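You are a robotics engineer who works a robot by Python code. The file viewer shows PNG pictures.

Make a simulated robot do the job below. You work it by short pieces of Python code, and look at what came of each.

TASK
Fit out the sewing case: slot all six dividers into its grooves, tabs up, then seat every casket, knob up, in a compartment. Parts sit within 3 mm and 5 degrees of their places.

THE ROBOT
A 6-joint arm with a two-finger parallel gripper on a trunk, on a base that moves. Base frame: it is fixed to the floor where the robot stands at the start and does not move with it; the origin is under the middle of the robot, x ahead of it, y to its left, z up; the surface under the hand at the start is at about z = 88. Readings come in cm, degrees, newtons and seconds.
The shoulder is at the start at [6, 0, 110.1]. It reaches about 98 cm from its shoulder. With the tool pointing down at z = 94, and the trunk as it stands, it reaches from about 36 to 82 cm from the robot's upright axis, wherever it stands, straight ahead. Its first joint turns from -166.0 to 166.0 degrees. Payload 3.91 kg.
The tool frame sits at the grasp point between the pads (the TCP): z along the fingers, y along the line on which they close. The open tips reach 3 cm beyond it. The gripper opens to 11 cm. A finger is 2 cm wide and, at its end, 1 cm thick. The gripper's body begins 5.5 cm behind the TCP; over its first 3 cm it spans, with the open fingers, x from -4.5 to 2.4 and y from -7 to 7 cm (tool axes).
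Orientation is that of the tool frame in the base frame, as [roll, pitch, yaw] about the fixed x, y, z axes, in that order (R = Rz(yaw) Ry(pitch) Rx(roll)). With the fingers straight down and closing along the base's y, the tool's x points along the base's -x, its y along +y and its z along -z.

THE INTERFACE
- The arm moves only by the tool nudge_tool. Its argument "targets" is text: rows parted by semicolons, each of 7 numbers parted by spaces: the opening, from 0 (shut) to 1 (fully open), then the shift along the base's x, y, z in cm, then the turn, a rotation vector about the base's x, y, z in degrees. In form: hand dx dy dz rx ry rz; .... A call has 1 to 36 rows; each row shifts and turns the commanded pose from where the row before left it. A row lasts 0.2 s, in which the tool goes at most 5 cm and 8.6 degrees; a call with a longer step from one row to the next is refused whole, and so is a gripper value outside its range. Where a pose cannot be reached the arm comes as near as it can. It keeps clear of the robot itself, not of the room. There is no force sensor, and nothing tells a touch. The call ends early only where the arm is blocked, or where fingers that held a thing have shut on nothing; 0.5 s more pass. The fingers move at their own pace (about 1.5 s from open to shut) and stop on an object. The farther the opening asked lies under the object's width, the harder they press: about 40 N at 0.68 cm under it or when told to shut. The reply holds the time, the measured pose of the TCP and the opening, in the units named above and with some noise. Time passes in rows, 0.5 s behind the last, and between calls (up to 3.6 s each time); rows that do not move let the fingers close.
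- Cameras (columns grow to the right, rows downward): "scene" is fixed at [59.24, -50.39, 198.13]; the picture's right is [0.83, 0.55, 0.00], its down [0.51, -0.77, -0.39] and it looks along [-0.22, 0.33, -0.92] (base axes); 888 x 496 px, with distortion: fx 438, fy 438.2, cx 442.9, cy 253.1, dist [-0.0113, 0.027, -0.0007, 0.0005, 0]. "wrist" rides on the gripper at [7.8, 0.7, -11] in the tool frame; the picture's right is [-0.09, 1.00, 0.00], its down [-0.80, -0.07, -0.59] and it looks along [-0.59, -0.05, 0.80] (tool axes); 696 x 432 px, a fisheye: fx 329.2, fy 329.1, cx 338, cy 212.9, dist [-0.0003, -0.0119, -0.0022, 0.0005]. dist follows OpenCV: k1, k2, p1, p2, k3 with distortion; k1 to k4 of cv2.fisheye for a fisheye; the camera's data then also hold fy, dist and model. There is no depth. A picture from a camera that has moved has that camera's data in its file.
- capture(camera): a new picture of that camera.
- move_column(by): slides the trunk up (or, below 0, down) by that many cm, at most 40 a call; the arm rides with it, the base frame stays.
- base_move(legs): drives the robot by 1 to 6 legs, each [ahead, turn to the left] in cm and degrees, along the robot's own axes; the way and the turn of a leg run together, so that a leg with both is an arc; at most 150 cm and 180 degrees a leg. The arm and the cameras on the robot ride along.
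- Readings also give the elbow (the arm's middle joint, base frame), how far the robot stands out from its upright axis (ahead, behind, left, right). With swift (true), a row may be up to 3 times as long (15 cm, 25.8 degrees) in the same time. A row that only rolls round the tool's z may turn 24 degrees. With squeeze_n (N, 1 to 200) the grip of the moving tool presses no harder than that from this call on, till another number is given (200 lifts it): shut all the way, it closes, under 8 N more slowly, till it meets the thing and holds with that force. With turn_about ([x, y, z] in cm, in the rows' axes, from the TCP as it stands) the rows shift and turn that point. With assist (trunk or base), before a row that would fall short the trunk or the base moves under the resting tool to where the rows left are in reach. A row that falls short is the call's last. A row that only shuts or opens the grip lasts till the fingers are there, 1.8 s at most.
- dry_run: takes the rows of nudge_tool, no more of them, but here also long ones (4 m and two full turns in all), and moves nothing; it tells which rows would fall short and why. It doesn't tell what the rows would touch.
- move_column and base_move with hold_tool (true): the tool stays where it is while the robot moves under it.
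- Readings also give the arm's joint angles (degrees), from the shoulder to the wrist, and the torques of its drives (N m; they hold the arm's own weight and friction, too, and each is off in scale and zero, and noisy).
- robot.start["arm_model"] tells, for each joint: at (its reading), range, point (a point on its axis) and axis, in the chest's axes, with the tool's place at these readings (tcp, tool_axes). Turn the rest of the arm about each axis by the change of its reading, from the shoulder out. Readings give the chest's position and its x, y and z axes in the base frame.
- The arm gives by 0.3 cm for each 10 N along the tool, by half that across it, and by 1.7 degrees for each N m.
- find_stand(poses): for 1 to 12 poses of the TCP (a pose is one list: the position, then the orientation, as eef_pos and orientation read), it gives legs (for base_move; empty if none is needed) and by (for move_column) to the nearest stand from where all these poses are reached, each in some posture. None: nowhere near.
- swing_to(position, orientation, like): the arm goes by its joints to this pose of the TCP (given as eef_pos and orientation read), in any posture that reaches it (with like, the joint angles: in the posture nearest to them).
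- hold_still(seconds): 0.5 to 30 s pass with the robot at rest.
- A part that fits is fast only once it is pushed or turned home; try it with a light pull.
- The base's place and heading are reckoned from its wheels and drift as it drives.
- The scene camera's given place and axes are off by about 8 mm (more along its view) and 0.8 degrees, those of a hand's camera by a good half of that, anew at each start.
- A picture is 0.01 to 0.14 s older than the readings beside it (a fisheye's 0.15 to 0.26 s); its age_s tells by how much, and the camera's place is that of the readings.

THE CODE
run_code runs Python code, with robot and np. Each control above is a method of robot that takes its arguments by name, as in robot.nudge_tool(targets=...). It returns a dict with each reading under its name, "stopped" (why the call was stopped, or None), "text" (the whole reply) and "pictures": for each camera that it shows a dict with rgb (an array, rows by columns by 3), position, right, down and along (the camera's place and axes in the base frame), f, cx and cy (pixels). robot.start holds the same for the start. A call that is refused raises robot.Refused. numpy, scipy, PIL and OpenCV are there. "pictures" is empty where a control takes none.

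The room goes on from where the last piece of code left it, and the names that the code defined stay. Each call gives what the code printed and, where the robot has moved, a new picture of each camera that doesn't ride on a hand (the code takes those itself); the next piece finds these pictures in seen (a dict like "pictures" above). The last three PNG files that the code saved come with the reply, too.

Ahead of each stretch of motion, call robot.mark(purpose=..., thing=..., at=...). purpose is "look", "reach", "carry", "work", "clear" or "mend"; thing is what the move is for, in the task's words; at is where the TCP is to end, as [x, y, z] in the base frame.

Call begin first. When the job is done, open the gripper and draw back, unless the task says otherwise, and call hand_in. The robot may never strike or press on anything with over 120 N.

Request:
begin()

```text
The code runs in /workdir/runs/start0.
time: 0.0
eef_pos: [38.38, -14.07, 123.34]
orientation: [-180.0, 0.0, 180.0]
width: 11.0
joint angles: [23.4, -7.2, 0.0, 112.9, 0.0, 74.3, -23.4]
joint torques: [-0.11, -8.37, -0.41, -7.46, -0.02, 0.01, 0.0]
elbow: [4.61, 0.45, 150.32]
trunk travel left (down, up): [-52.6, 8.4]
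robot x, y, heading: [0.45, 0.03, 0.2]
stands out: [43.6, 26.0, 26.3, 26.3]
chest position: [0.03, -0.03, 110.06]
chest axes: [[1.0, 0.0, 0.0], [0.0, 1.0, 0.0], [0.0, 0.0, 1.0]]
at 0 s; pictures: scene
```

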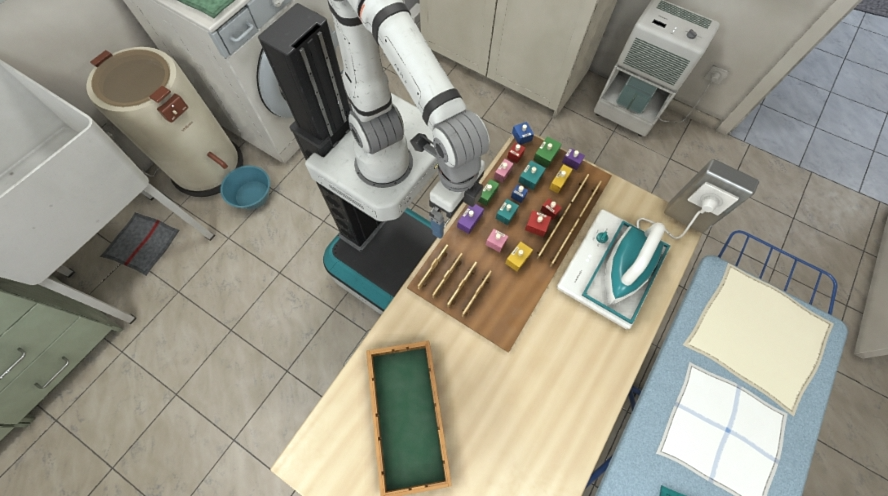

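```python
from PIL import Image
import cv2
print(robot.start.keys())
print(robot.start['arm_model'])
s=robot.capture(camera='scene'); w=robot.capture(camera='wrist')
print(s['text']); print(w['text'])
S=s['pictures']['scene']; W=w['pictures']['wrist']
print({k:v for k,v in S.items() if k!='rgb'})
print({k:v for k,v in W.items() if k!='rgb'})
def crop(P,x0,y0,x1,y1,k,name):
    im=P['rgb'] if isinstance(P,dict) else P
    Image.fromarray(im[y0:y1,x0:x1]).resize(((x1-x0)*k,(y1-y0)*k),Image.BICUBIC).save(name)
crop(S,390,110,630,360,5,'a.png')
crop(S,340,325,490,496,6,'b.png')
crop(W,0,0,696,432,2,'c.png')
```

```text
dict_keys(['stopped', 'text', 'time', 'eef_pos', 'orientation', 'width', 'joint angles', 'joint torques', 'elbow', 'trunk travel left (down, up)', 'robot x, y, heading', 'stands out', 'chest position', 'chest axes', 'pictures', 'arm_model'])
{'at': [23.42, -7.21, 0.0, 112.93, -0.01, 74.28, -23.41], 'range': [[-164.0, 164.0], [-84.0, 118.0], [0.0, 0.0], [2.0, 147.0], [-164.0, 164.0], [-115.0, 115.0], [-172.0, 172.0]], 'point': [[6.0, 0.0, -15.98], [6.0, 0.0, 0.02], [4.61, 0.6, 11.92], [4.83, 0.5, 40.17], [16.23, -4.43, 40.6], [38.45, -14.06, 33.78], [38.45, -14.06, 26.78]], 'axis': [[0.0, 0.0, -1.0], [0.3974, 0.9176, 0.0], [0.0, 0.0, 0.0], [0.3974, 0.9176, 0.0], [0.8833, -0.3825, -0.271], [0.3974, 0.9177, -0.0001], [-0.0001, 0.0, -1.0]], 'slides': [False, False, False, False, False, False, False], 'tcp': [38.45, -14.06, 13.28], 'tool_axes': [[-1.0, 0.0001, 0.0001], [0.0001, 1.0, 0.0], [-0.0001, 0.0, -1.0]]}
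taken
taken
{'position': array([ 59.24, -50.39, 198.13]), 'right': array([0.8344, 0.5512, 0.    ]), 'down': array([ 0.5069, -0.7674, -0.3926]), 'along': array([-0.2164,  0.3275, -0.9197]), 'f': 438.0, 'cx': 442.9, 'cy': 253.1, 'fy': 438.2, 'dist': array([-0.0113,  0.027 , -0.0007,  0.0005,  0.    ]), 'model': 'radial', 'age_s': 0.027}
{'position': array([ 30.5 , -13.39, 134.43]), 'right': array([ 0.0887,  0.996 , -0.0013]), 'down': array([ 0.8008, -0.0705,  0.5947]), 'along': array([ 0.5923, -0.0538, -0.8039]), 'f': 329.2, 'cx': 338.0, 'cy': 212.9, 'fy': 329.1, 'dist': array([-0.0003, -0.0119, -0.0022,  0.0005]), 'model': 'fisheye', 'age_s': 0.173}
at 0 s; pictures: a.png, b.png, c.png
```

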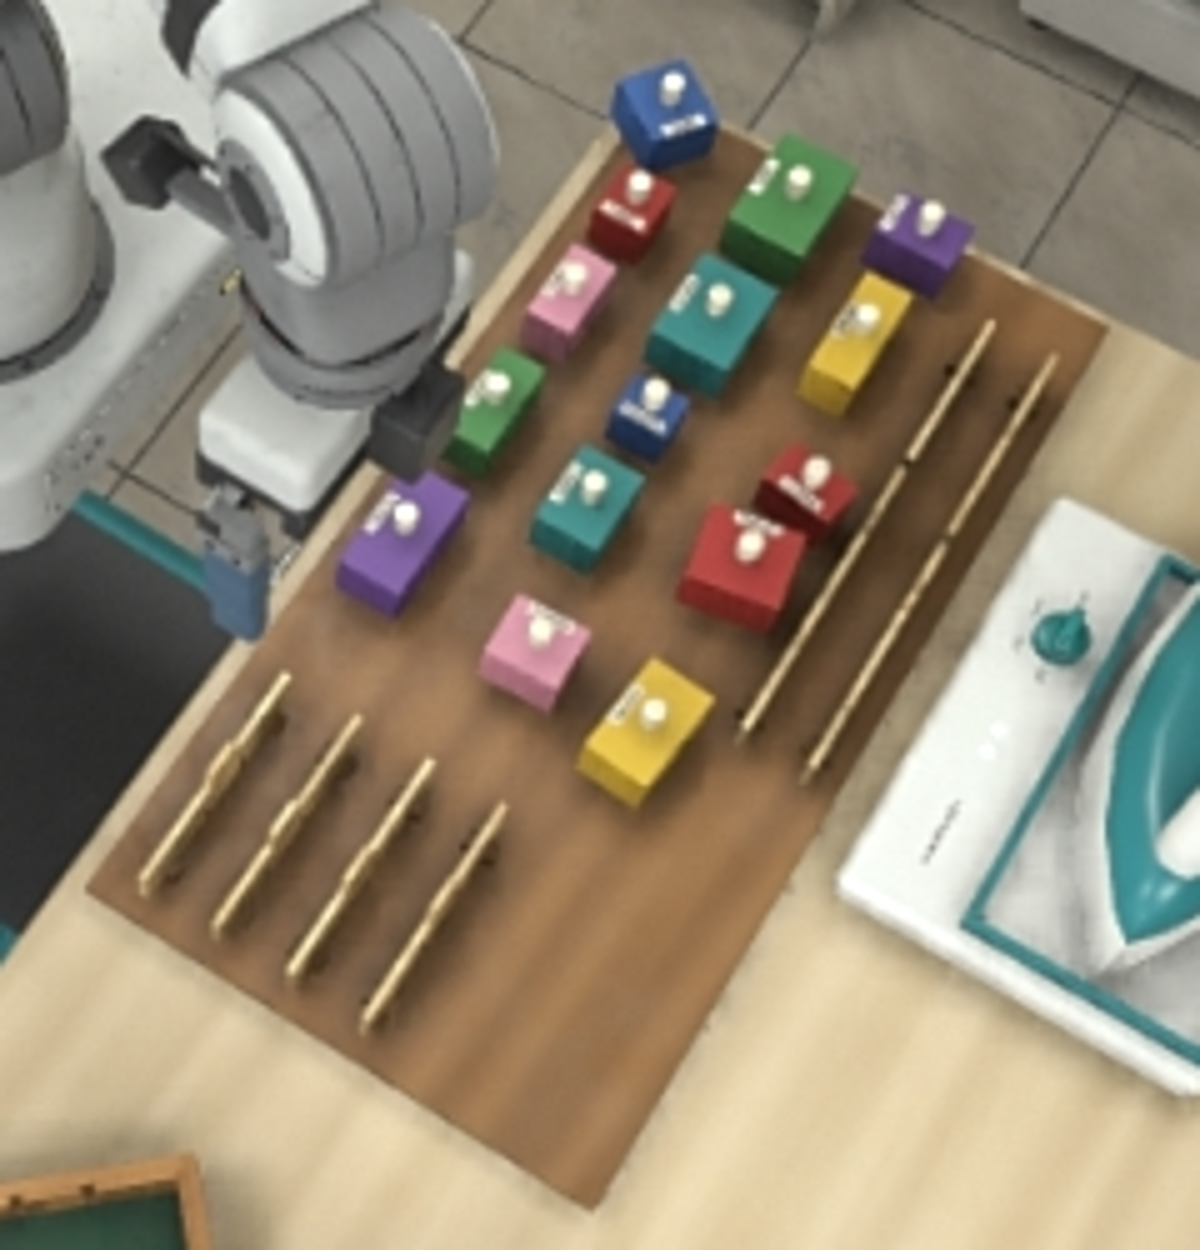

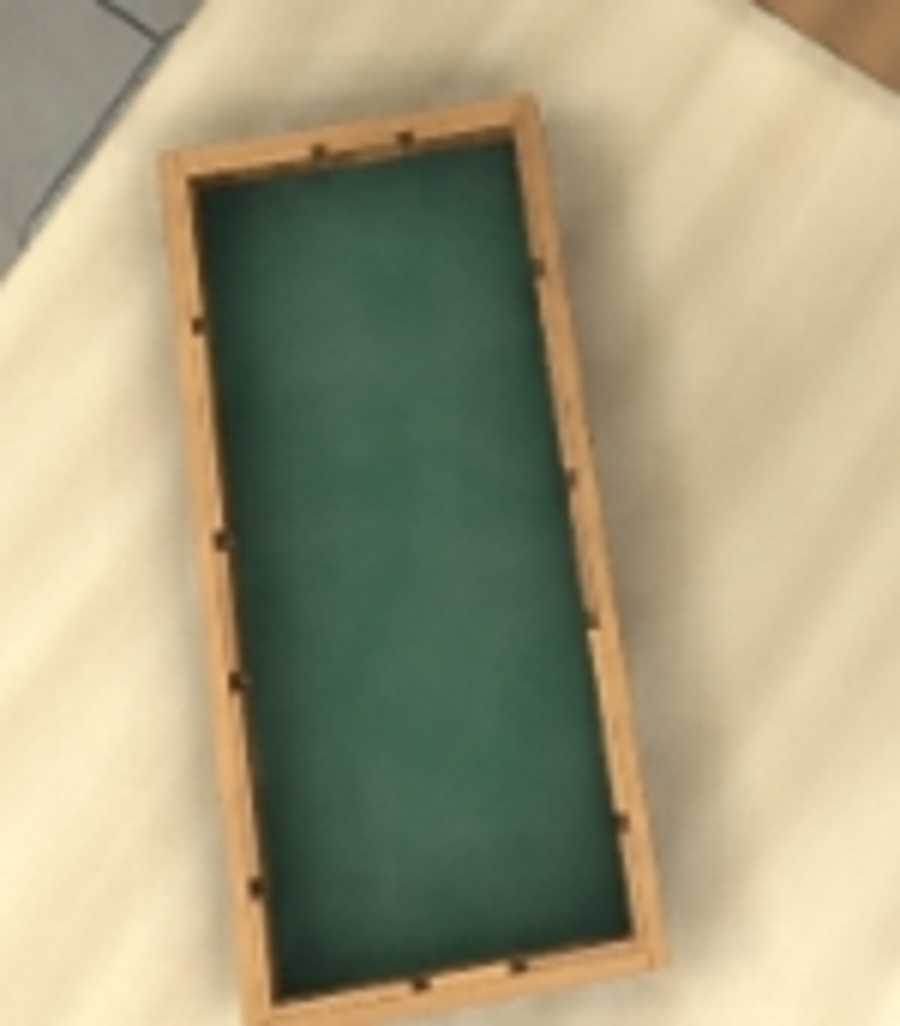

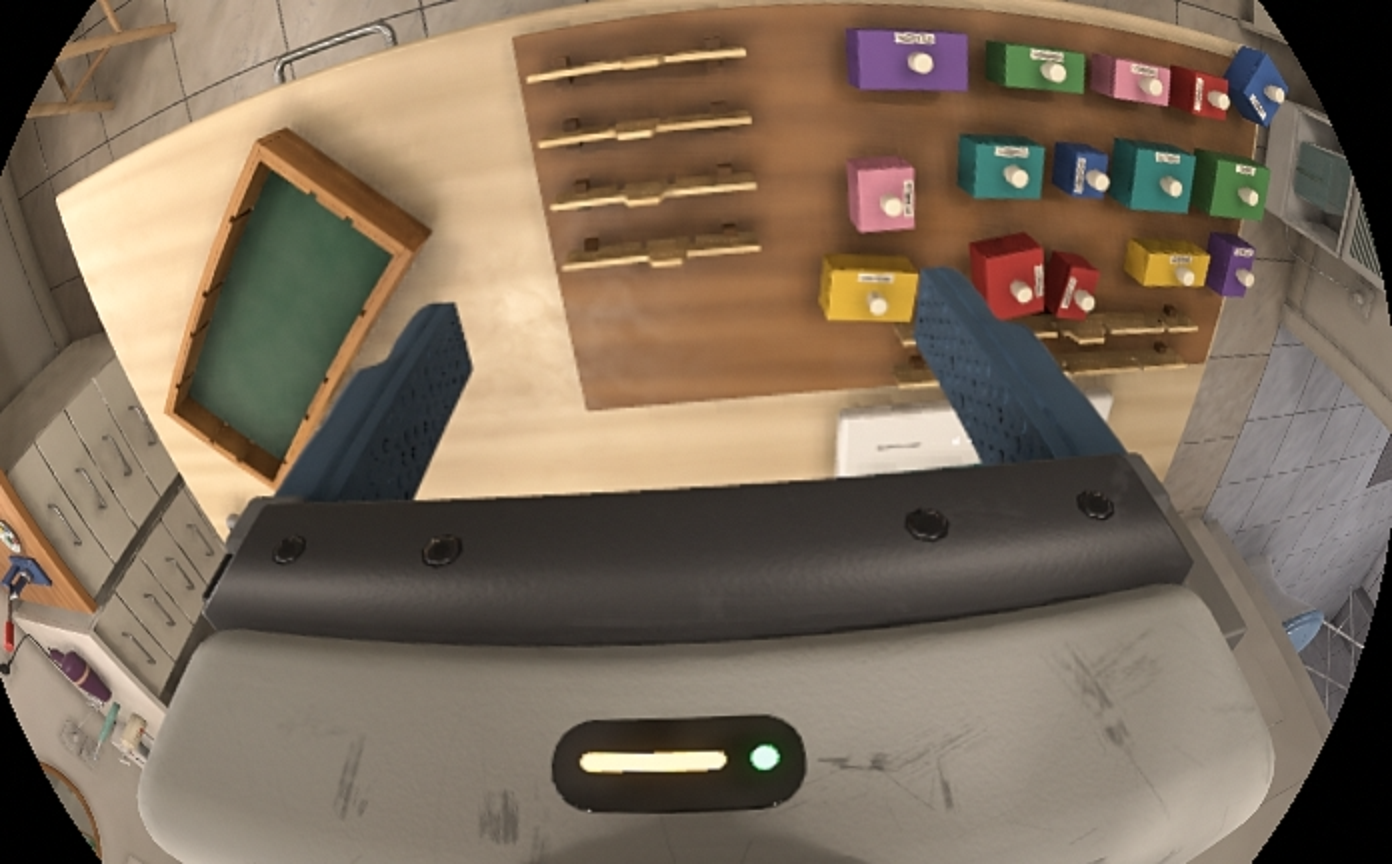

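```python
from scipy.spatial.transform import Rotation as Rot
import pickle
def grab(cam,n=6):
    ps=[robot.capture(camera=cam) for _ in range(n)]
    P=dict(ps[-1]['pictures'][cam])
    P['rgbf']=np.mean([p['pictures'][cam]['rgb'].astype(np.float32) for p in ps],0)
    P['rgb']=np.clip(P['rgbf']+.5,0,255).astype(np.uint8)
    for k in ['position','right','down','along']:
        P[k+'_all']=np.array([p['pictures'][cam][k] for p in ps])
        P[k]=P[k+'_all'].mean(0)
    return P
def camR(P):
    R=np.array([P['right'],P['down'],P['along']]).T
    u,_,vt=np.linalg.svd(R); return u@vt
def proj(P,X):
    X=np.asarray(X,float); sh=X.shape[:-1]
    c=(X.reshape(-1,3)-P['position'])@camR(P)
    d=P['dist']
    if P['model']=='fisheye':
        r=np.hypot(c[:,0],c[:,1]); th=np.arctan2(r,c[:,2])
        td=th*(1+d[0]*th**2+d[1]*th**4+d[2]*th**6+d[3]*th**8)
        x=c[:,0]/np.maximum(r,1e-9)*td; y=c[:,1]/np.maximum(r,1e-9)*td
    else:
        a=c[:,0]/c[:,2]; b=c[:,1]/c[:,2]; r2=a*a+b*b
        k=1+d[0]*r2+d[1]*r2**2+d[4]*r2**3
        x=a*k+2*d[2]*a*b+d[3]*(r2+2*a*a); y=b*k+d[2]*(r2+2*b*b)+2*d[3]*a*b
    return np.stack([P['f']*x+P['cx'],P['fy']*y+P['cy']],-1).reshape(sh+(2,))
def ray(P,uv):
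    uv=np.asarray(uv,float).reshape(-1,2); d=P['dist']
    x=(uv[:,0]-P['cx'])/P['f']; y=(uv[:,1]-P['cy'])/P['fy']
    if P['model']=='fisheye':
        td=np.hypot(x,y); th=td.copy()
        for _ in range(30): th=td/(1+d[0]*th**2+d[1]*th**4+d[2]*th**6+d[3]*th**8)
        c=np.stack([x/np.maximum(td,1e-9)*np.sin(th),y/np.maximum(td,1e-9)*np.sin(th),np.cos(th)],-1)
    else:
        K=np.array([[P['f'],0,P['cx']],[0,P['fy'],P['cy']],[0,0,1]])
        n=cv2.undistortPoints(uv.reshape(-1,1,2),K,np.array(d)).reshape(-1,2)
        c=np.c_[n,np.ones(len(n))]; c/=np.linalg.norm(c,axis=1)[:,None]
    return c@camR(P).T
def onz(P,uv,z):
    r=ray(P,uv); t=(z-P['position'][2])/r[:,2]
    o=P['position']+r*t[:,None]
    return o[0] if np.ndim(uv)==1 else o
def tri(obs):
    A=np.zeros((3,3)); b=np.zeros(3)
    for P,uv in obs:
        r=ray(P,uv)[0]; M=np.eye(3)-np.outer(r,r); A+=M; b+=M@P['position']
    X=np.linalg.solve(A,b)
    return X,[np.round(proj(P,X)-uv,1) for P,uv in obs]
def ortho(P,x0,x1,y0,y1,z,res=20):
    # picture: right = -y, down = -x (as the robot sees it)
    xs=x1-(np.arange(int((x1-x0)*res))+.5)/res; ys=y1-(np.arange(int((y1-y0)*res))+.5)/res
    X,Y=np.meshgrid(xs,ys,indexing='ij')
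    uv=proj(P,np.stack([X,Y,np.full_like(X,z)],-1)).astype(np.float32)
    return cv2.remap(P['rgb'],uv[...,0],uv[...,1],cv2.INTER_CUBIC)
S0=grab('scene',16); W0=grab('wrist',16)
print(W0['position_all'].std(0),W0['along_all'].std(0))
print(w.keys())
crop(W0,250,10,400,150,9,'a.png')
crop(W0,400,0,660,210,6,'b.png')
crop(W0,70,50,230,250,6,'c.png')
```

```text
[0.00000000e+00 3.55271368e-15 2.84217094e-14] [1.11022302e-16 1.38777878e-17 1.11022302e-16]
dict_keys(['stopped', 'text', 'taken', 'pictures'])
at 0 s; pictures: a.png, b.png, c.png
```

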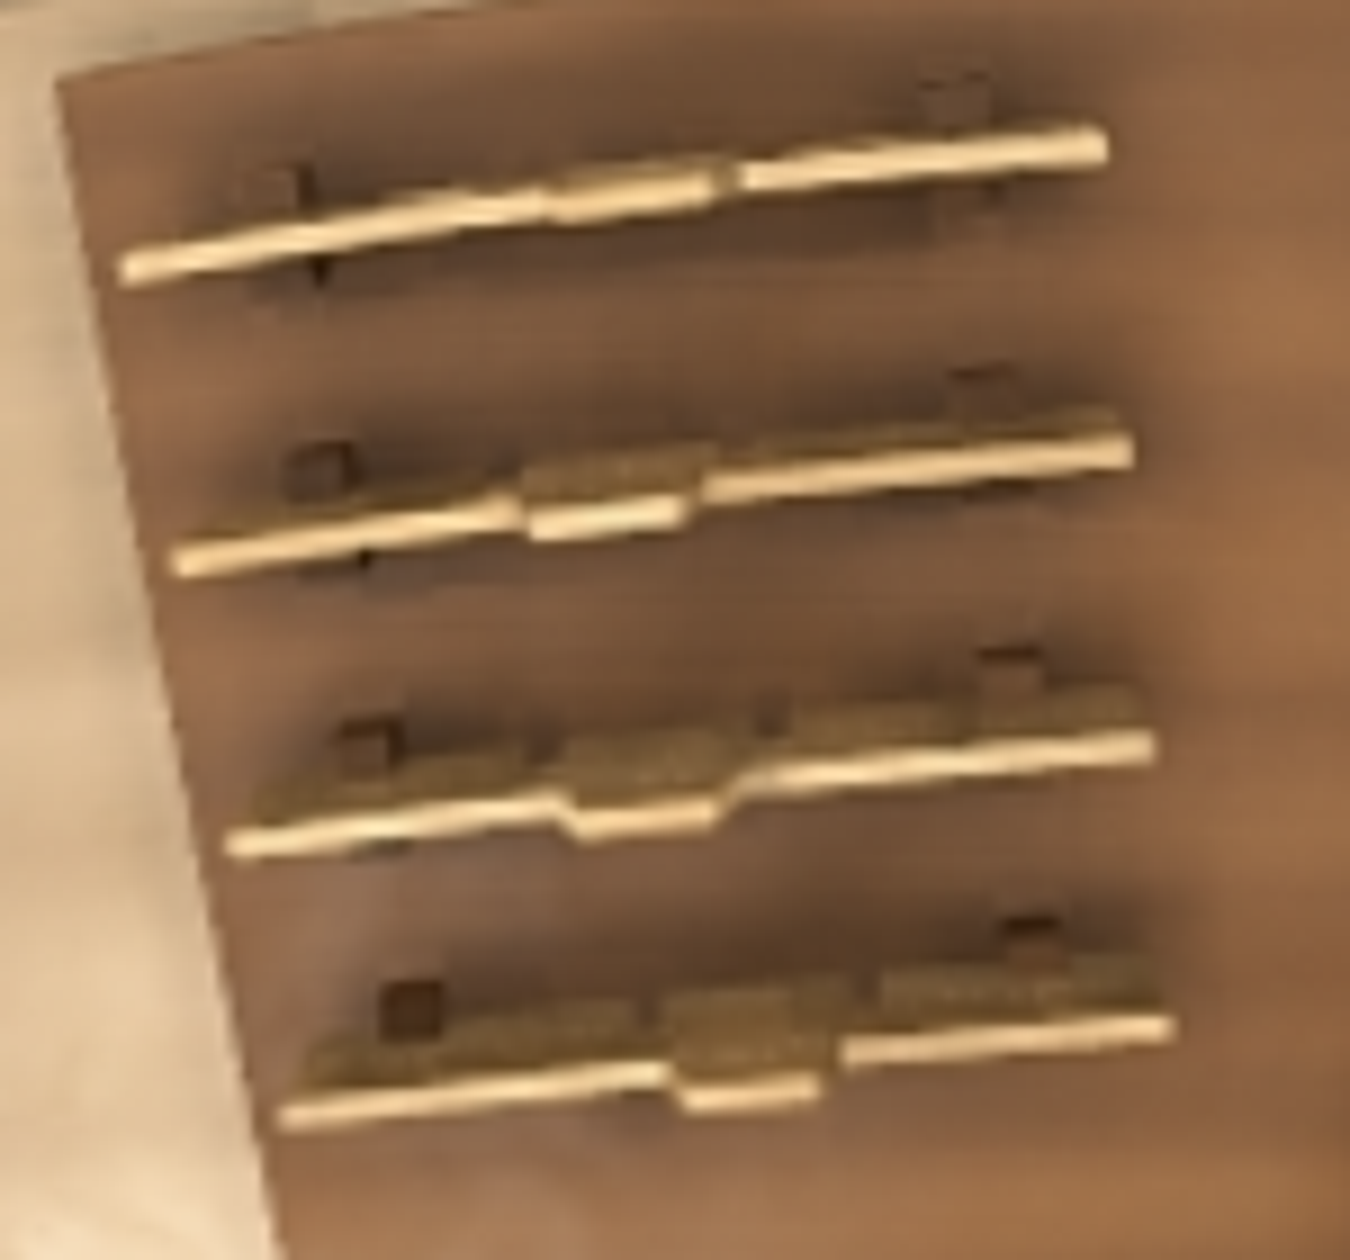

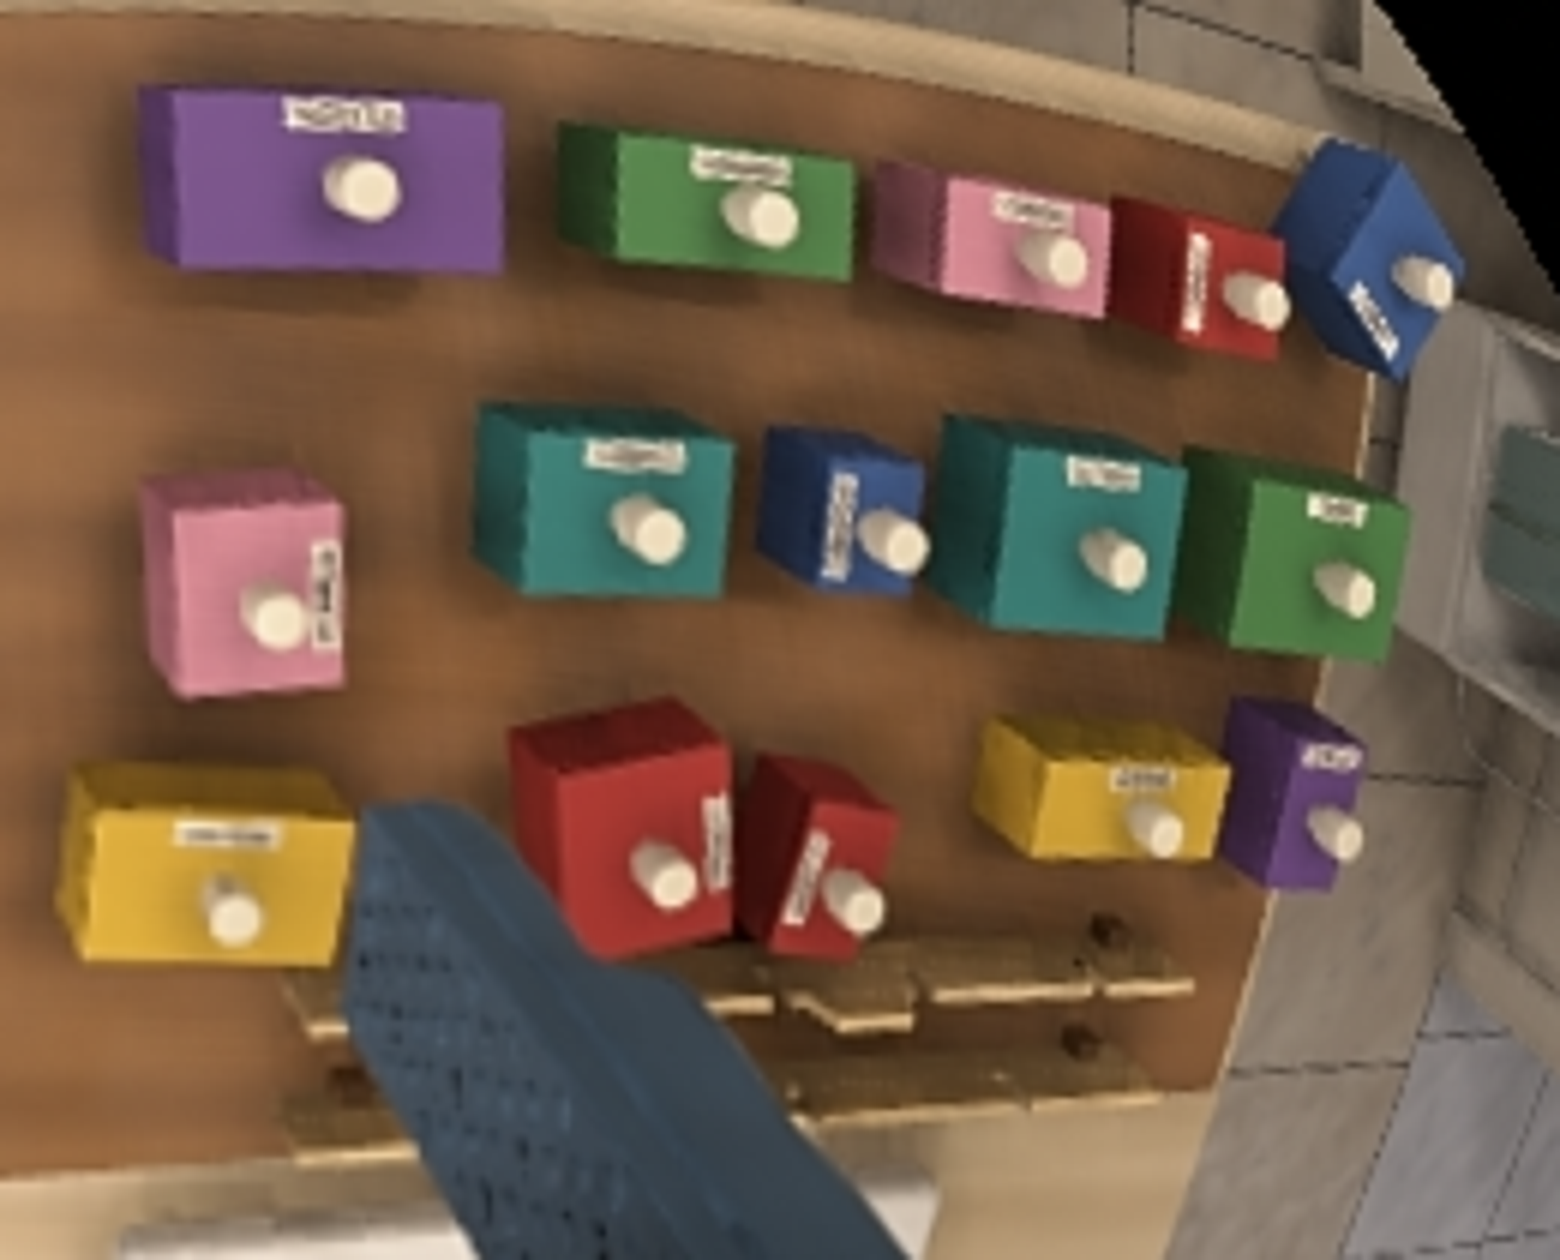

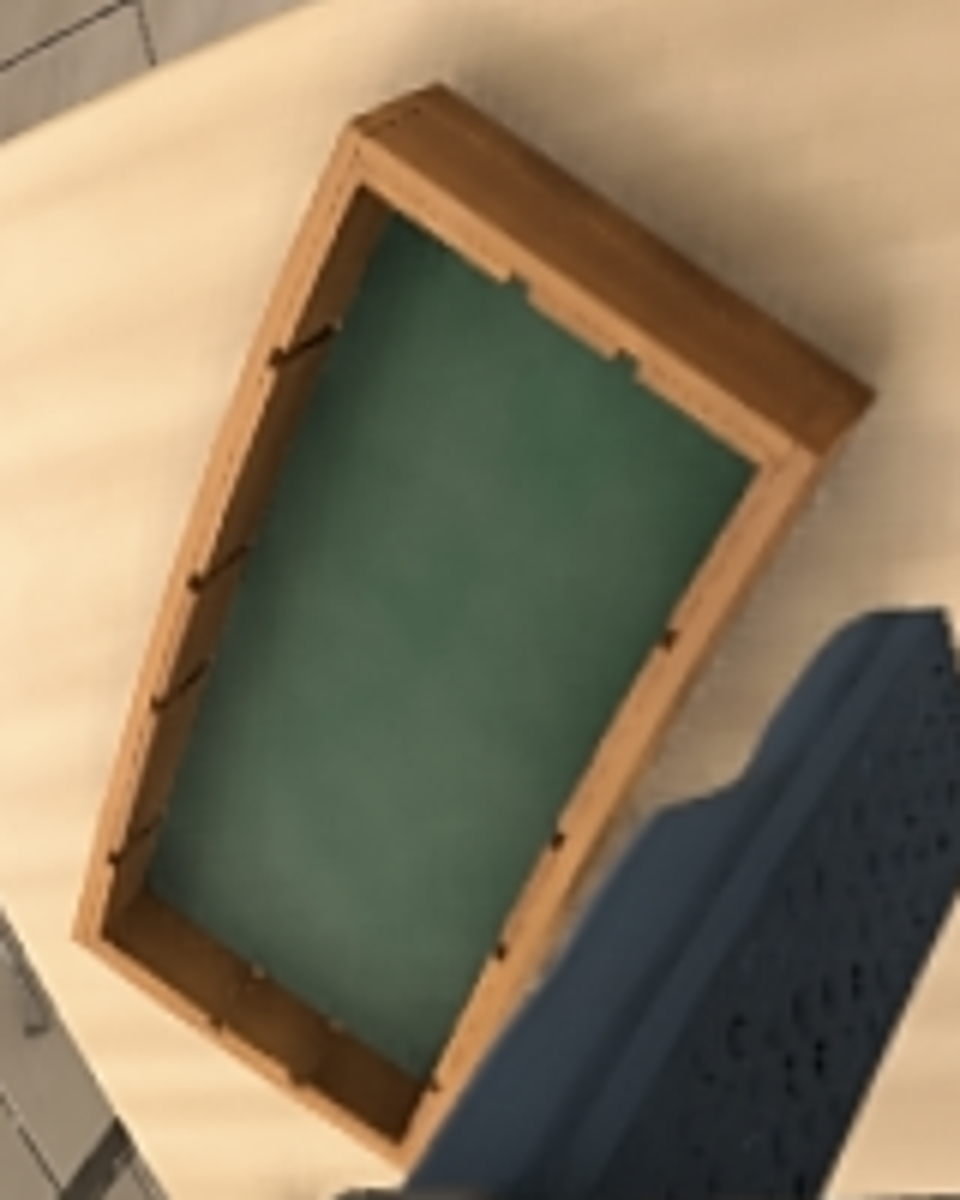

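```python
def c2p(x0,y0,k): return lambda u,v: np.array([x0+(u+.5)/k-.5,y0+(v+.5)/k-.5])
sa=c2p(390,110,5); sb=c2p(340,325,6); wa=c2p(250,10,9); wb=c2p(400,0,6); wc=c2p(70,50,6)
pairs={
'inA':(sb(190,181),wc(362,186)),'inB':(sb(513,127),wc(757,464)),'inC':(sb(634,940),wc(402,1143)),'inD':(sb(274,1005),wc(104,932)),
'gL1':(sb(198,326),wc(275,357)),'gL2':(sb(221,540),wc(194,582)),'gL3':(sb(236,682),wc(157,705)),'gL4':(sb(257,887),wc(114,859)),
'gR1':(sb(538,267),wc(668,638)),'gR2':(sb(571,477),wc(557,840)),'gR3':(sb(592,620),wc(501,952)),'gR4':(sb(623,822),wc(434,1087)),
'gT1':(sb(319,152),wc(517,286)),'gT2':(sb(405,138),wc(626,360)),
'purple1':(sa(405,516),wb(368,188)),'green1':(sa(496,383),wb(770,217)),'pink1':(sa(572,274),wb(1061,262)),'red1':(sa(639,184),wb(1268,303)),'blue1':(sa(674,85),wb(1436,286)),
'pink2':(sa(540,629),wb(279,621)),'teal2':(sa(594,484),wb(657,536)),'blue2':(sa(656,392),wb(903,547)),'teal3':(sa(720,297),wb(1124,567)),'green2':(sa(799,180),wb(1357,595)),
'yellow1':(sa(653,713),wb(235,919)),'red2':(sa(749,545),wb(673,884)),'red3':(sa(817,470),wb(862,910)),'yellow2':(sa(867,316),wb(1162,835)),'purple2':(sa(932,214),wb(1345,840)),
'matA':(sa(88,887),wa(58,80)),'matB':(sa(594,1208),np.array([587/2,409/2])),
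}
for k,(a,b) in pairs.items():
    X,r=tri([(S0,a),(W0,b)]); print(k,X.round(2),r)
Image.fromarray(ortho(S0,20,90,-80,50,92,10)).save('a.png')
Image.fromarray(ortho(W0,20,90,-80,50,92,10)).save('b.png')
```

```text
inA [ 34.87 -44.14  92.51] [array([0.9, 0.2]), array([-0.9, -1. ])]
inB [ 44.26 -35.27  92.41] [array([ 0.5, -0. ]), array([-0.6, -0.6])]
inC [ 64.47 -56.75  92.25] [array([ 1.7, -0.2]), array([-1.4, -1.1])]
inD [ 54.96 -65.55  92.26] [array([1.9, 0.1]), array([-1.4, -1.2])]
gL1 [ 38.5  -48.45  92.59] [array([0.9, 0.2]), array([-0.8, -0.9])]
gL2 [ 43.99 -54.21  92.61] [array([1.1, 0.1]), array([-1., -1.])]
gL3 [ 47.45 -57.85  92.51] [array([1.3, 0.1]), array([-1.1, -1. ])]
gL4 [ 52.2  -62.86  92.59] [array([1.6, 0.1]), array([-1.3, -1.1])]
gR1 [ 48.29 -39.21  92.57] [array([ 1.1, -0.1]), array([-1.2, -1. ])]
gR2 [ 53.75 -44.98  92.59] [array([ 1.2, -0.1]), array([-1.2, -1. ])]
gR3 [ 57.27 -48.73  92.49] [array([ 1.5, -0.1]), array([-1.4, -1.1])]
gR4 [ 62.   -53.78  92.58] [array([ 1.5, -0.1]), array([-1.4, -1. ])]
gT1 [ 38.45 -40.38  92.57] [array([0.8, 0.1]), array([-0.9, -0.9])]
gT2 [ 40.95 -38.01  92.44] [array([0.7, 0. ]), array([-0.8, -0.8])]
purple1 [34.17  1.59 92.51] [array([ 0.6, -0.5]), array([-1.6, -0.7])]
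green1 [34.   11.25 93.15] [array([ 0.4, -0.8]), array([-1.8, -0.2])]
pink1 [33.92 19.47 93.83] [array([ 0.2, -1.2]), array([-2.1,  0.2])]
red1 [33.84 27.18 93.67] [array([-0.1, -1.6]), array([-2.4,  0.7])]
blue1 [32.   34.36 93.85] [array([-0.4, -1.7]), array([-2.1,  1.1])]
pink2 [43.91 -0.53 93.29] [array([ 0.8, -0.7]), array([-1.9, -0.8])]
teal2 [41.81  8.76 93.18] [array([ 0.6, -1. ]), array([-2.2, -0.5])]
blue2 [41.69 15.74 93.29] [array([ 0.5, -1.4]), array([-2.6, -0.2])]
teal3 [41.59 23.05 93.58] [array([ 0.3, -1.6]), array([-2.6,  0.2])]
green2 [41.42 32.53 93.86] [array([-0.1, -2.1]), array([-2.8,  0.7])]
yellow1 [51.31 -1.3  93.24] [array([ 1.1, -1.1]), array([-2.6, -1. ])]
red2 [50.67 10.18 93.44] [array([ 0.9, -1.6]), array([-3.1, -0.6])]
red3 [51.51 16.27 93.45] [array([ 0.7, -1.7]), array([-2.9, -0.3])]
yellow2 [49.11 26.53 93.66] [array([ 0.3, -1.9]), array([-2.8,  0.1])]
purple2 [48.96 34.71 93.8 ] [array([ 0.1, -2.1]), array([-2.7,  0.5])]
matA [ 30.98 -24.59  88.43] [array([0.2, 0. ]), array([-0.3, -0.3])]
matB [ 61.82 -24.18  88.29] [array([ 1.1, -0.5]), array([-1.5, -0.9])]
at 0 s; pictures: a.png, b.png
```

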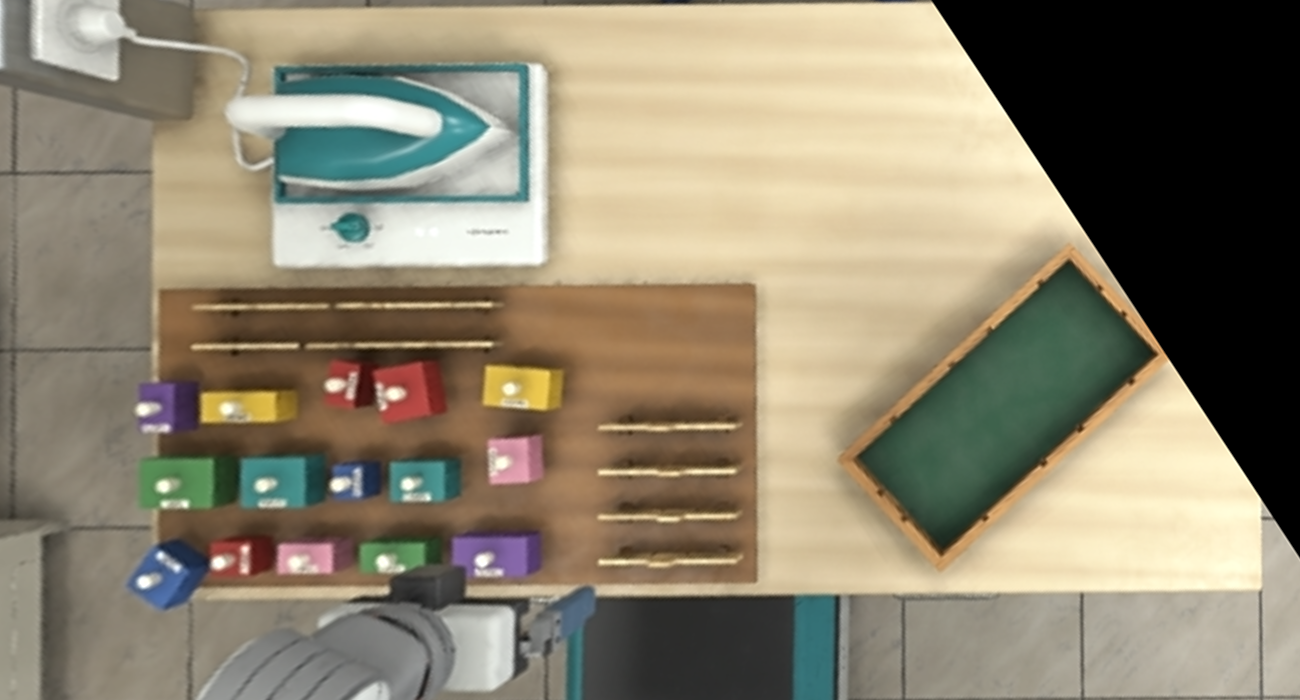

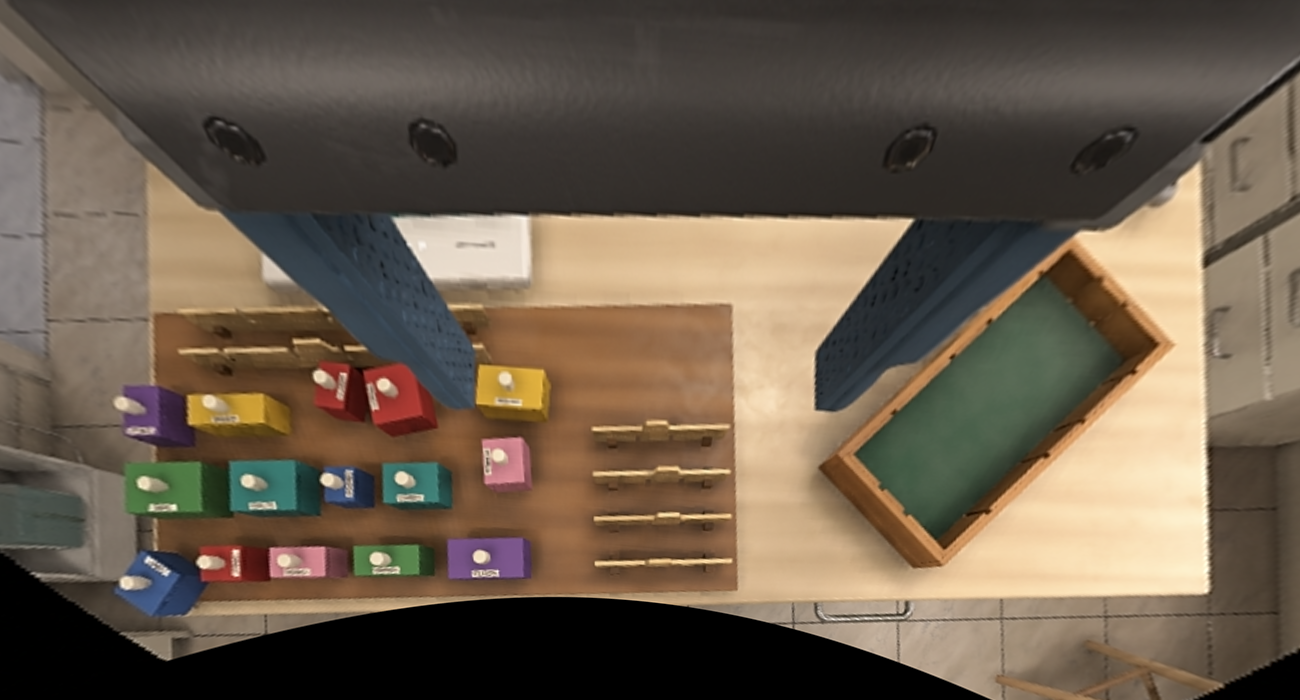

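```python
crop(S0,260,60,520,360,4,'a.png')
Image.fromarray(ortho(S0,-60,60,-80,70,25,8)).save('b.png')
def ori(yaw): return [180,0,((180+yaw+180)%360)-180]
poses=[[57.1,-58.3,96]+ori(43.5),[60.5,-56.7,96]+ori(-46.5),[55,-62,96]+ori(-46.5),[55,-62,104]+ori(-46.5),[34,1.6,96]+ori(0),[33.8,-16,96]+ori(90),[32,34.4,96]+ori(0),[49,34.7,96]+ori(0),[59.5,15,96]+ori(90)]
try:
    r=robot.find_stand(poses=poses); print(r)
except Exception as e: print(e)
for z in (0,20,25,30):
    print(z,onz(S0,[[324,258],[386,308],[407,207],[432,226],[340,232]],z).round(1).tolist())
print(onz(S0,[[245,187],[270,190],[210,238],[300,150],[285,162]],0).round(1))
```

```text
{'stopped': None, 'text': 'legs: [[0.0, -90.0], [22.5, 0.0], [0.0, 90.0]]\nby: 0.0', 'legs': [[0.0, -90.0], [22.5, 0.0], [0.0, 90.0]], 'by': 0.0, 'pictures': {}}
0 [[-34.5, -14.1, 0.0], [5.8, -17.7, 0.0], [-17.0, 31.5, 0.0], [-0.2, 29.5, 0.0], [-36.9, 1.3, 0.0]]
20 [[-25.1, -17.8, 20.0], [11.2, -21.0, 20.0], [-9.3, 23.2, 20.0], [5.8, 21.5, 20.0], [-27.2, -3.9, 20.0]]
25 [[-22.7, -18.7, 25.0], [12.5, -21.9, 25.0], [-7.4, 21.2, 25.0], [7.3, 19.5, 25.0], [-24.7, -5.2, 25.0]]
30 [[-20.3, -19.6, 30.0], [13.9, -22.7, 30.0], [-5.5, 19.1, 30.0], [8.8, 17.4, 30.0], [-22.3, -6.5, 30.0]]
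[[-95.2  -5.7   0. ]
 [-82.9   0.2   0. ]
 [-89.  -37.2   0. ]
 [-86.5  28.2   0. ]
 [-88.1  17.7  -0. ]]
at 0 s; pictures: scene, a.png, b.png
```

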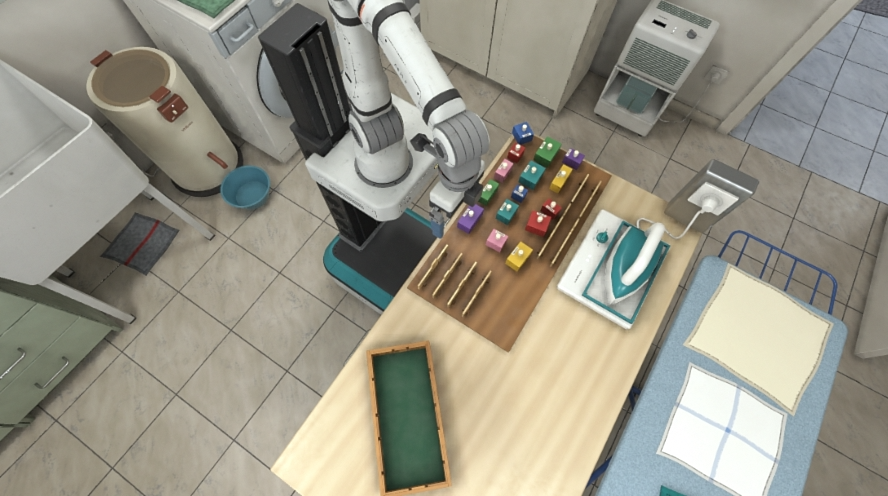

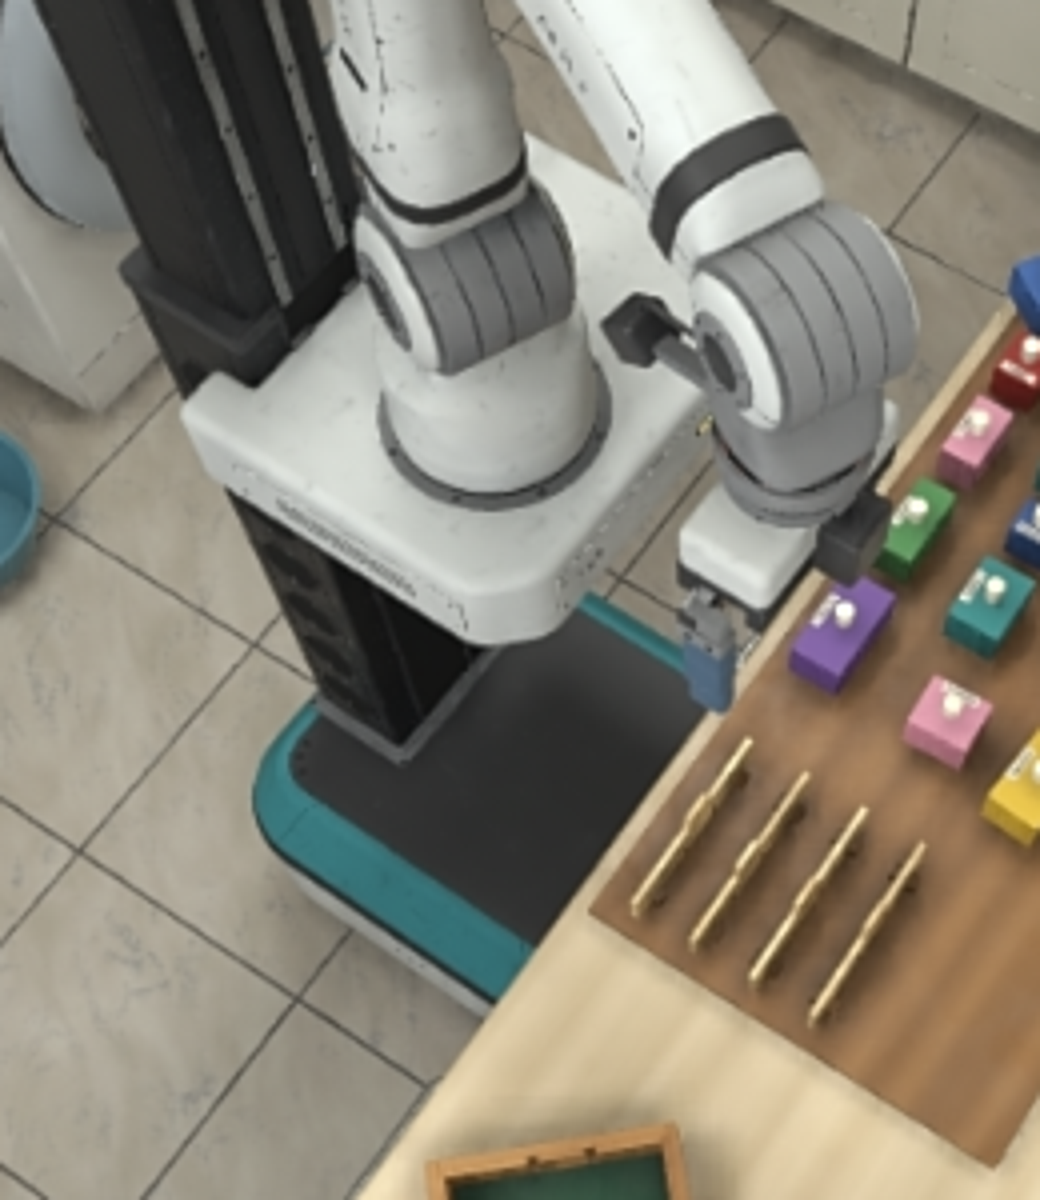

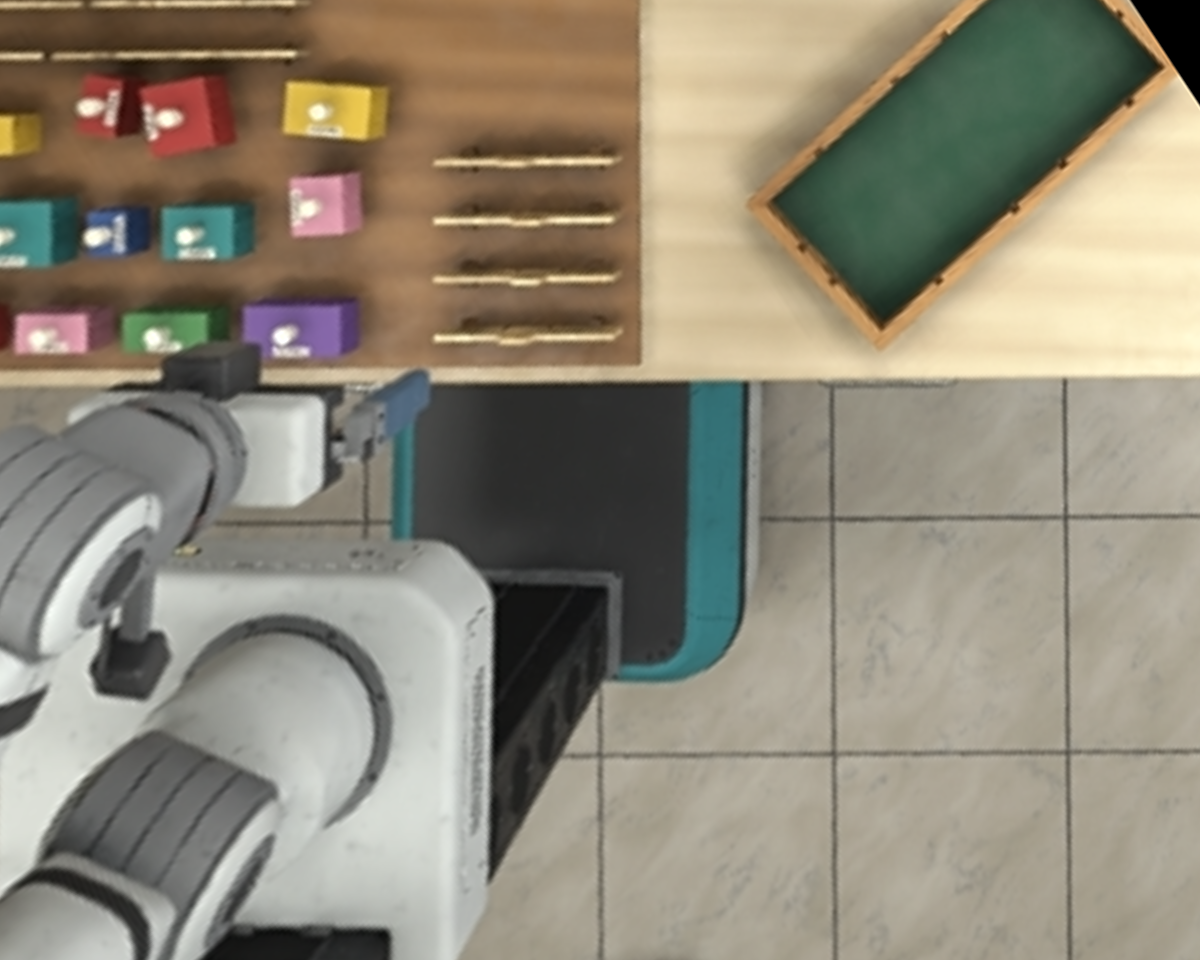

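```python
sc=c2p(260,60,4)
print(onz(S0,[sc(185,408),sc(215,372),sc(450,590),sc(520,592),sc(560,560),sc(527,132),sc(640,205),sc(700,400)],94).round(1))
print(onz(S0,[[259,37],[297,3],[328,20],[290,55]],140).round(1))
print(tri([(S0,sc(430,1085)),(W0,np.array([385/2,27/2]))]))
print(proj(S0,[30.5,-13.4,134.4]),proj(S0,[38.4,-19.6,120.3]))
print(onz(W0,[[29,98],[150,31],[250,8]],88).round(1))
```

```text
[[-13.3 -11.2  94. ]
 [-13.5  -7.7  94. ]
 [ 11.3 -12.6  94. ]
 [ 15.3 -10.1  94. ]
 [ 16.2  -6.6  94. ]
 [ -7.9  22.6  94. ]
 [  3.3  21.6  94. ]
 [ 16.8   9.5  94. ]]
[[ -6.1 -12.4 140. ]
 [ -6.2  -1.8 140. ]
 [  1.6  -2.1 140. ]
 [  1.5 -12.7 140. ]]
(array([ 27.01329448, -38.52170161,  77.96362515]), [array([2.4, 0.6]), array([-2.2, -2.8])])
[422.48217749 150.9682578 ] [440.78845764 234.5974184 ]
[[ 30.8 -75.6  88. ]
 [ 28.8 -41.3  88. ]
 [ 29.4 -25.3  88. ]]
at 0 s; pictures: none, as the robot has not moved
```

```python
robot.mark(purpose='reach',thing='long divider',at=[55.5,18.2,96])
r=robot.base_move(legs=[[-13,0],[0,-55],[17,0]],hold_tool=True)
print(r['text'])
```

```text
time: 14.9
eef_pos: [38.32, -14.1, 123.26]
orientation: [180.0, -0.3, 179.9]
width: 11.0
joint angles: [-59.6, -5.1, 0.0, 110.9, 0.1, 74.5, 5.5]
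joint torques: [-0.23, -9.45, -0.38, -7.24, -0.04, -0.05, 0.04]
elbow: [1.77, -17.81, 150.53]
trunk travel left (down, up): [-52.6, 8.4]
robot x, y, heading: [-1.9, -13.28, -54.0]
stands out: [30.9, 26.0, 37.1, 26.3]
chest position: [-1.72, -12.82, 110.17]
chest axes: [[0.5858, -0.8105, 0.0003], [0.8105, 0.5858, 0.0001], [-0.0002, 0.0002, 1.0]]
at 15 s; pictures: scene
```

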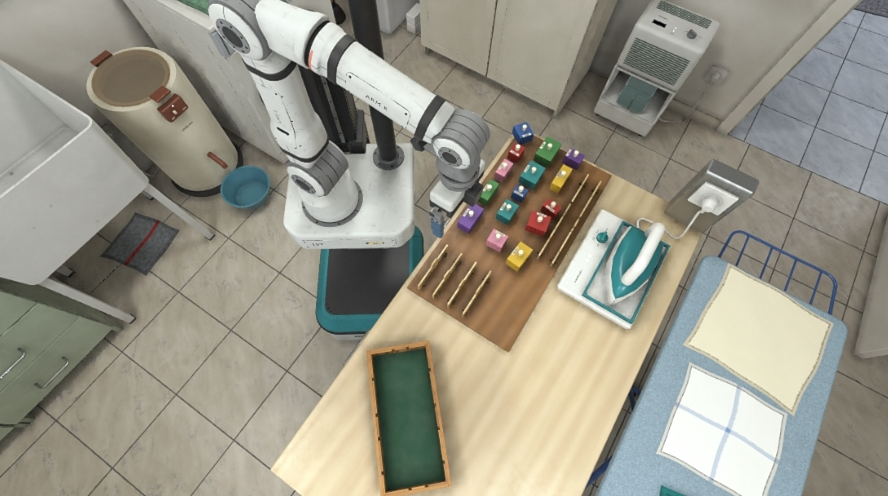

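```python
last=r
print(onz(S0,[389,157],101),onz(S0,[332,200],101))
def Rtool(psi,tilt=0): return (Rot.from_euler('z',psi,degrees=True)*Rot.from_euler('y',-tilt,degrees=True)*Rot.from_euler('xyz',[180,0,180],degrees=True))
cur=np.array(r['eef_pos'])
for p,psi in [([55.5,18.2,96],90),([59.5,15,96],-90),([32,34.4,95],30),([32,34.4,104],30),([33.8,27.2,95],0),([33.9,19.5,95],0),([34,11.2,95],0),([34,1.6,95],0),([49,34.7,95],0),([41.4,32.5,95],0),([33.8,-16,95],90),([60.5,-56.7,95],-46),([55,-62,104],-46)]:
    d=np.array(p)-cur
    o=robot.dry_run(targets=f"1 {d[0]:.2f} {d[1]:.2f} {d[2]:.2f} 0 0 {psi}")
    print(p,psi,o['text'])
W1=grab('wrist',12); S1=grab('scene',12)
print(W1['position'],W1['along'])
crop(W1,0,0,696,432,2,'c.png')
```

```text
[  9.09661528  -0.5194893  101.        ] [  4.743703  -19.1080221 101.       ]
[55.5, 18.2, 96] 90 every row is in reach
[59.5, 15, 96] -90 every row is in reach
[32, 34.4, 95] 30 would fall short: row 1 (row 1: the arm would meet the robot's body; short by 0.9 cm and 0.0 degrees; no clear posture reaches the last pose from here; it does with the base -10.0 cm ahead and 0.0 to the left; it does with the tool turned by [-7.0, 13.0, 0.0] degrees about the base axes; with assist the robot looks for a place from which the rows are in reach)
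[32, 34.4, 104] 30 would fall short: row 1 (row 1: the arm would meet the robot's body; short by 6.7 cm and 4.0 degrees; no clear posture reaches the last pose from here; it does with the base -10.0 cm ahead and 0.0 to the left; it does with the tool turned by [-7.0, 13.0, 0.0] degrees about the base axes; with assist the robot looks for a place from which the rows are in reach)
[33.8, 27.2, 95] 0 every row is in reach
[33.9, 19.5, 95] 0 every row is in reach
[34, 11.2, 95] 0 every row is in reach
[34, 1.6, 95] 0 every row is in reach
[49, 34.7, 95] 0 every row is in reach
[41.4, 32.5, 95] 0 every row is in reach
[33.8, -16, 95] 90 every row is in reach
[60.5, -56.7, 95] -46 every row is in reach
[55, -62, 104] -46 every row is in reach
[ 30.53 -13.35 134.46] [ 0.5897 -0.0519 -0.806 ]
at 15 s; pictures: scene, c.png
```

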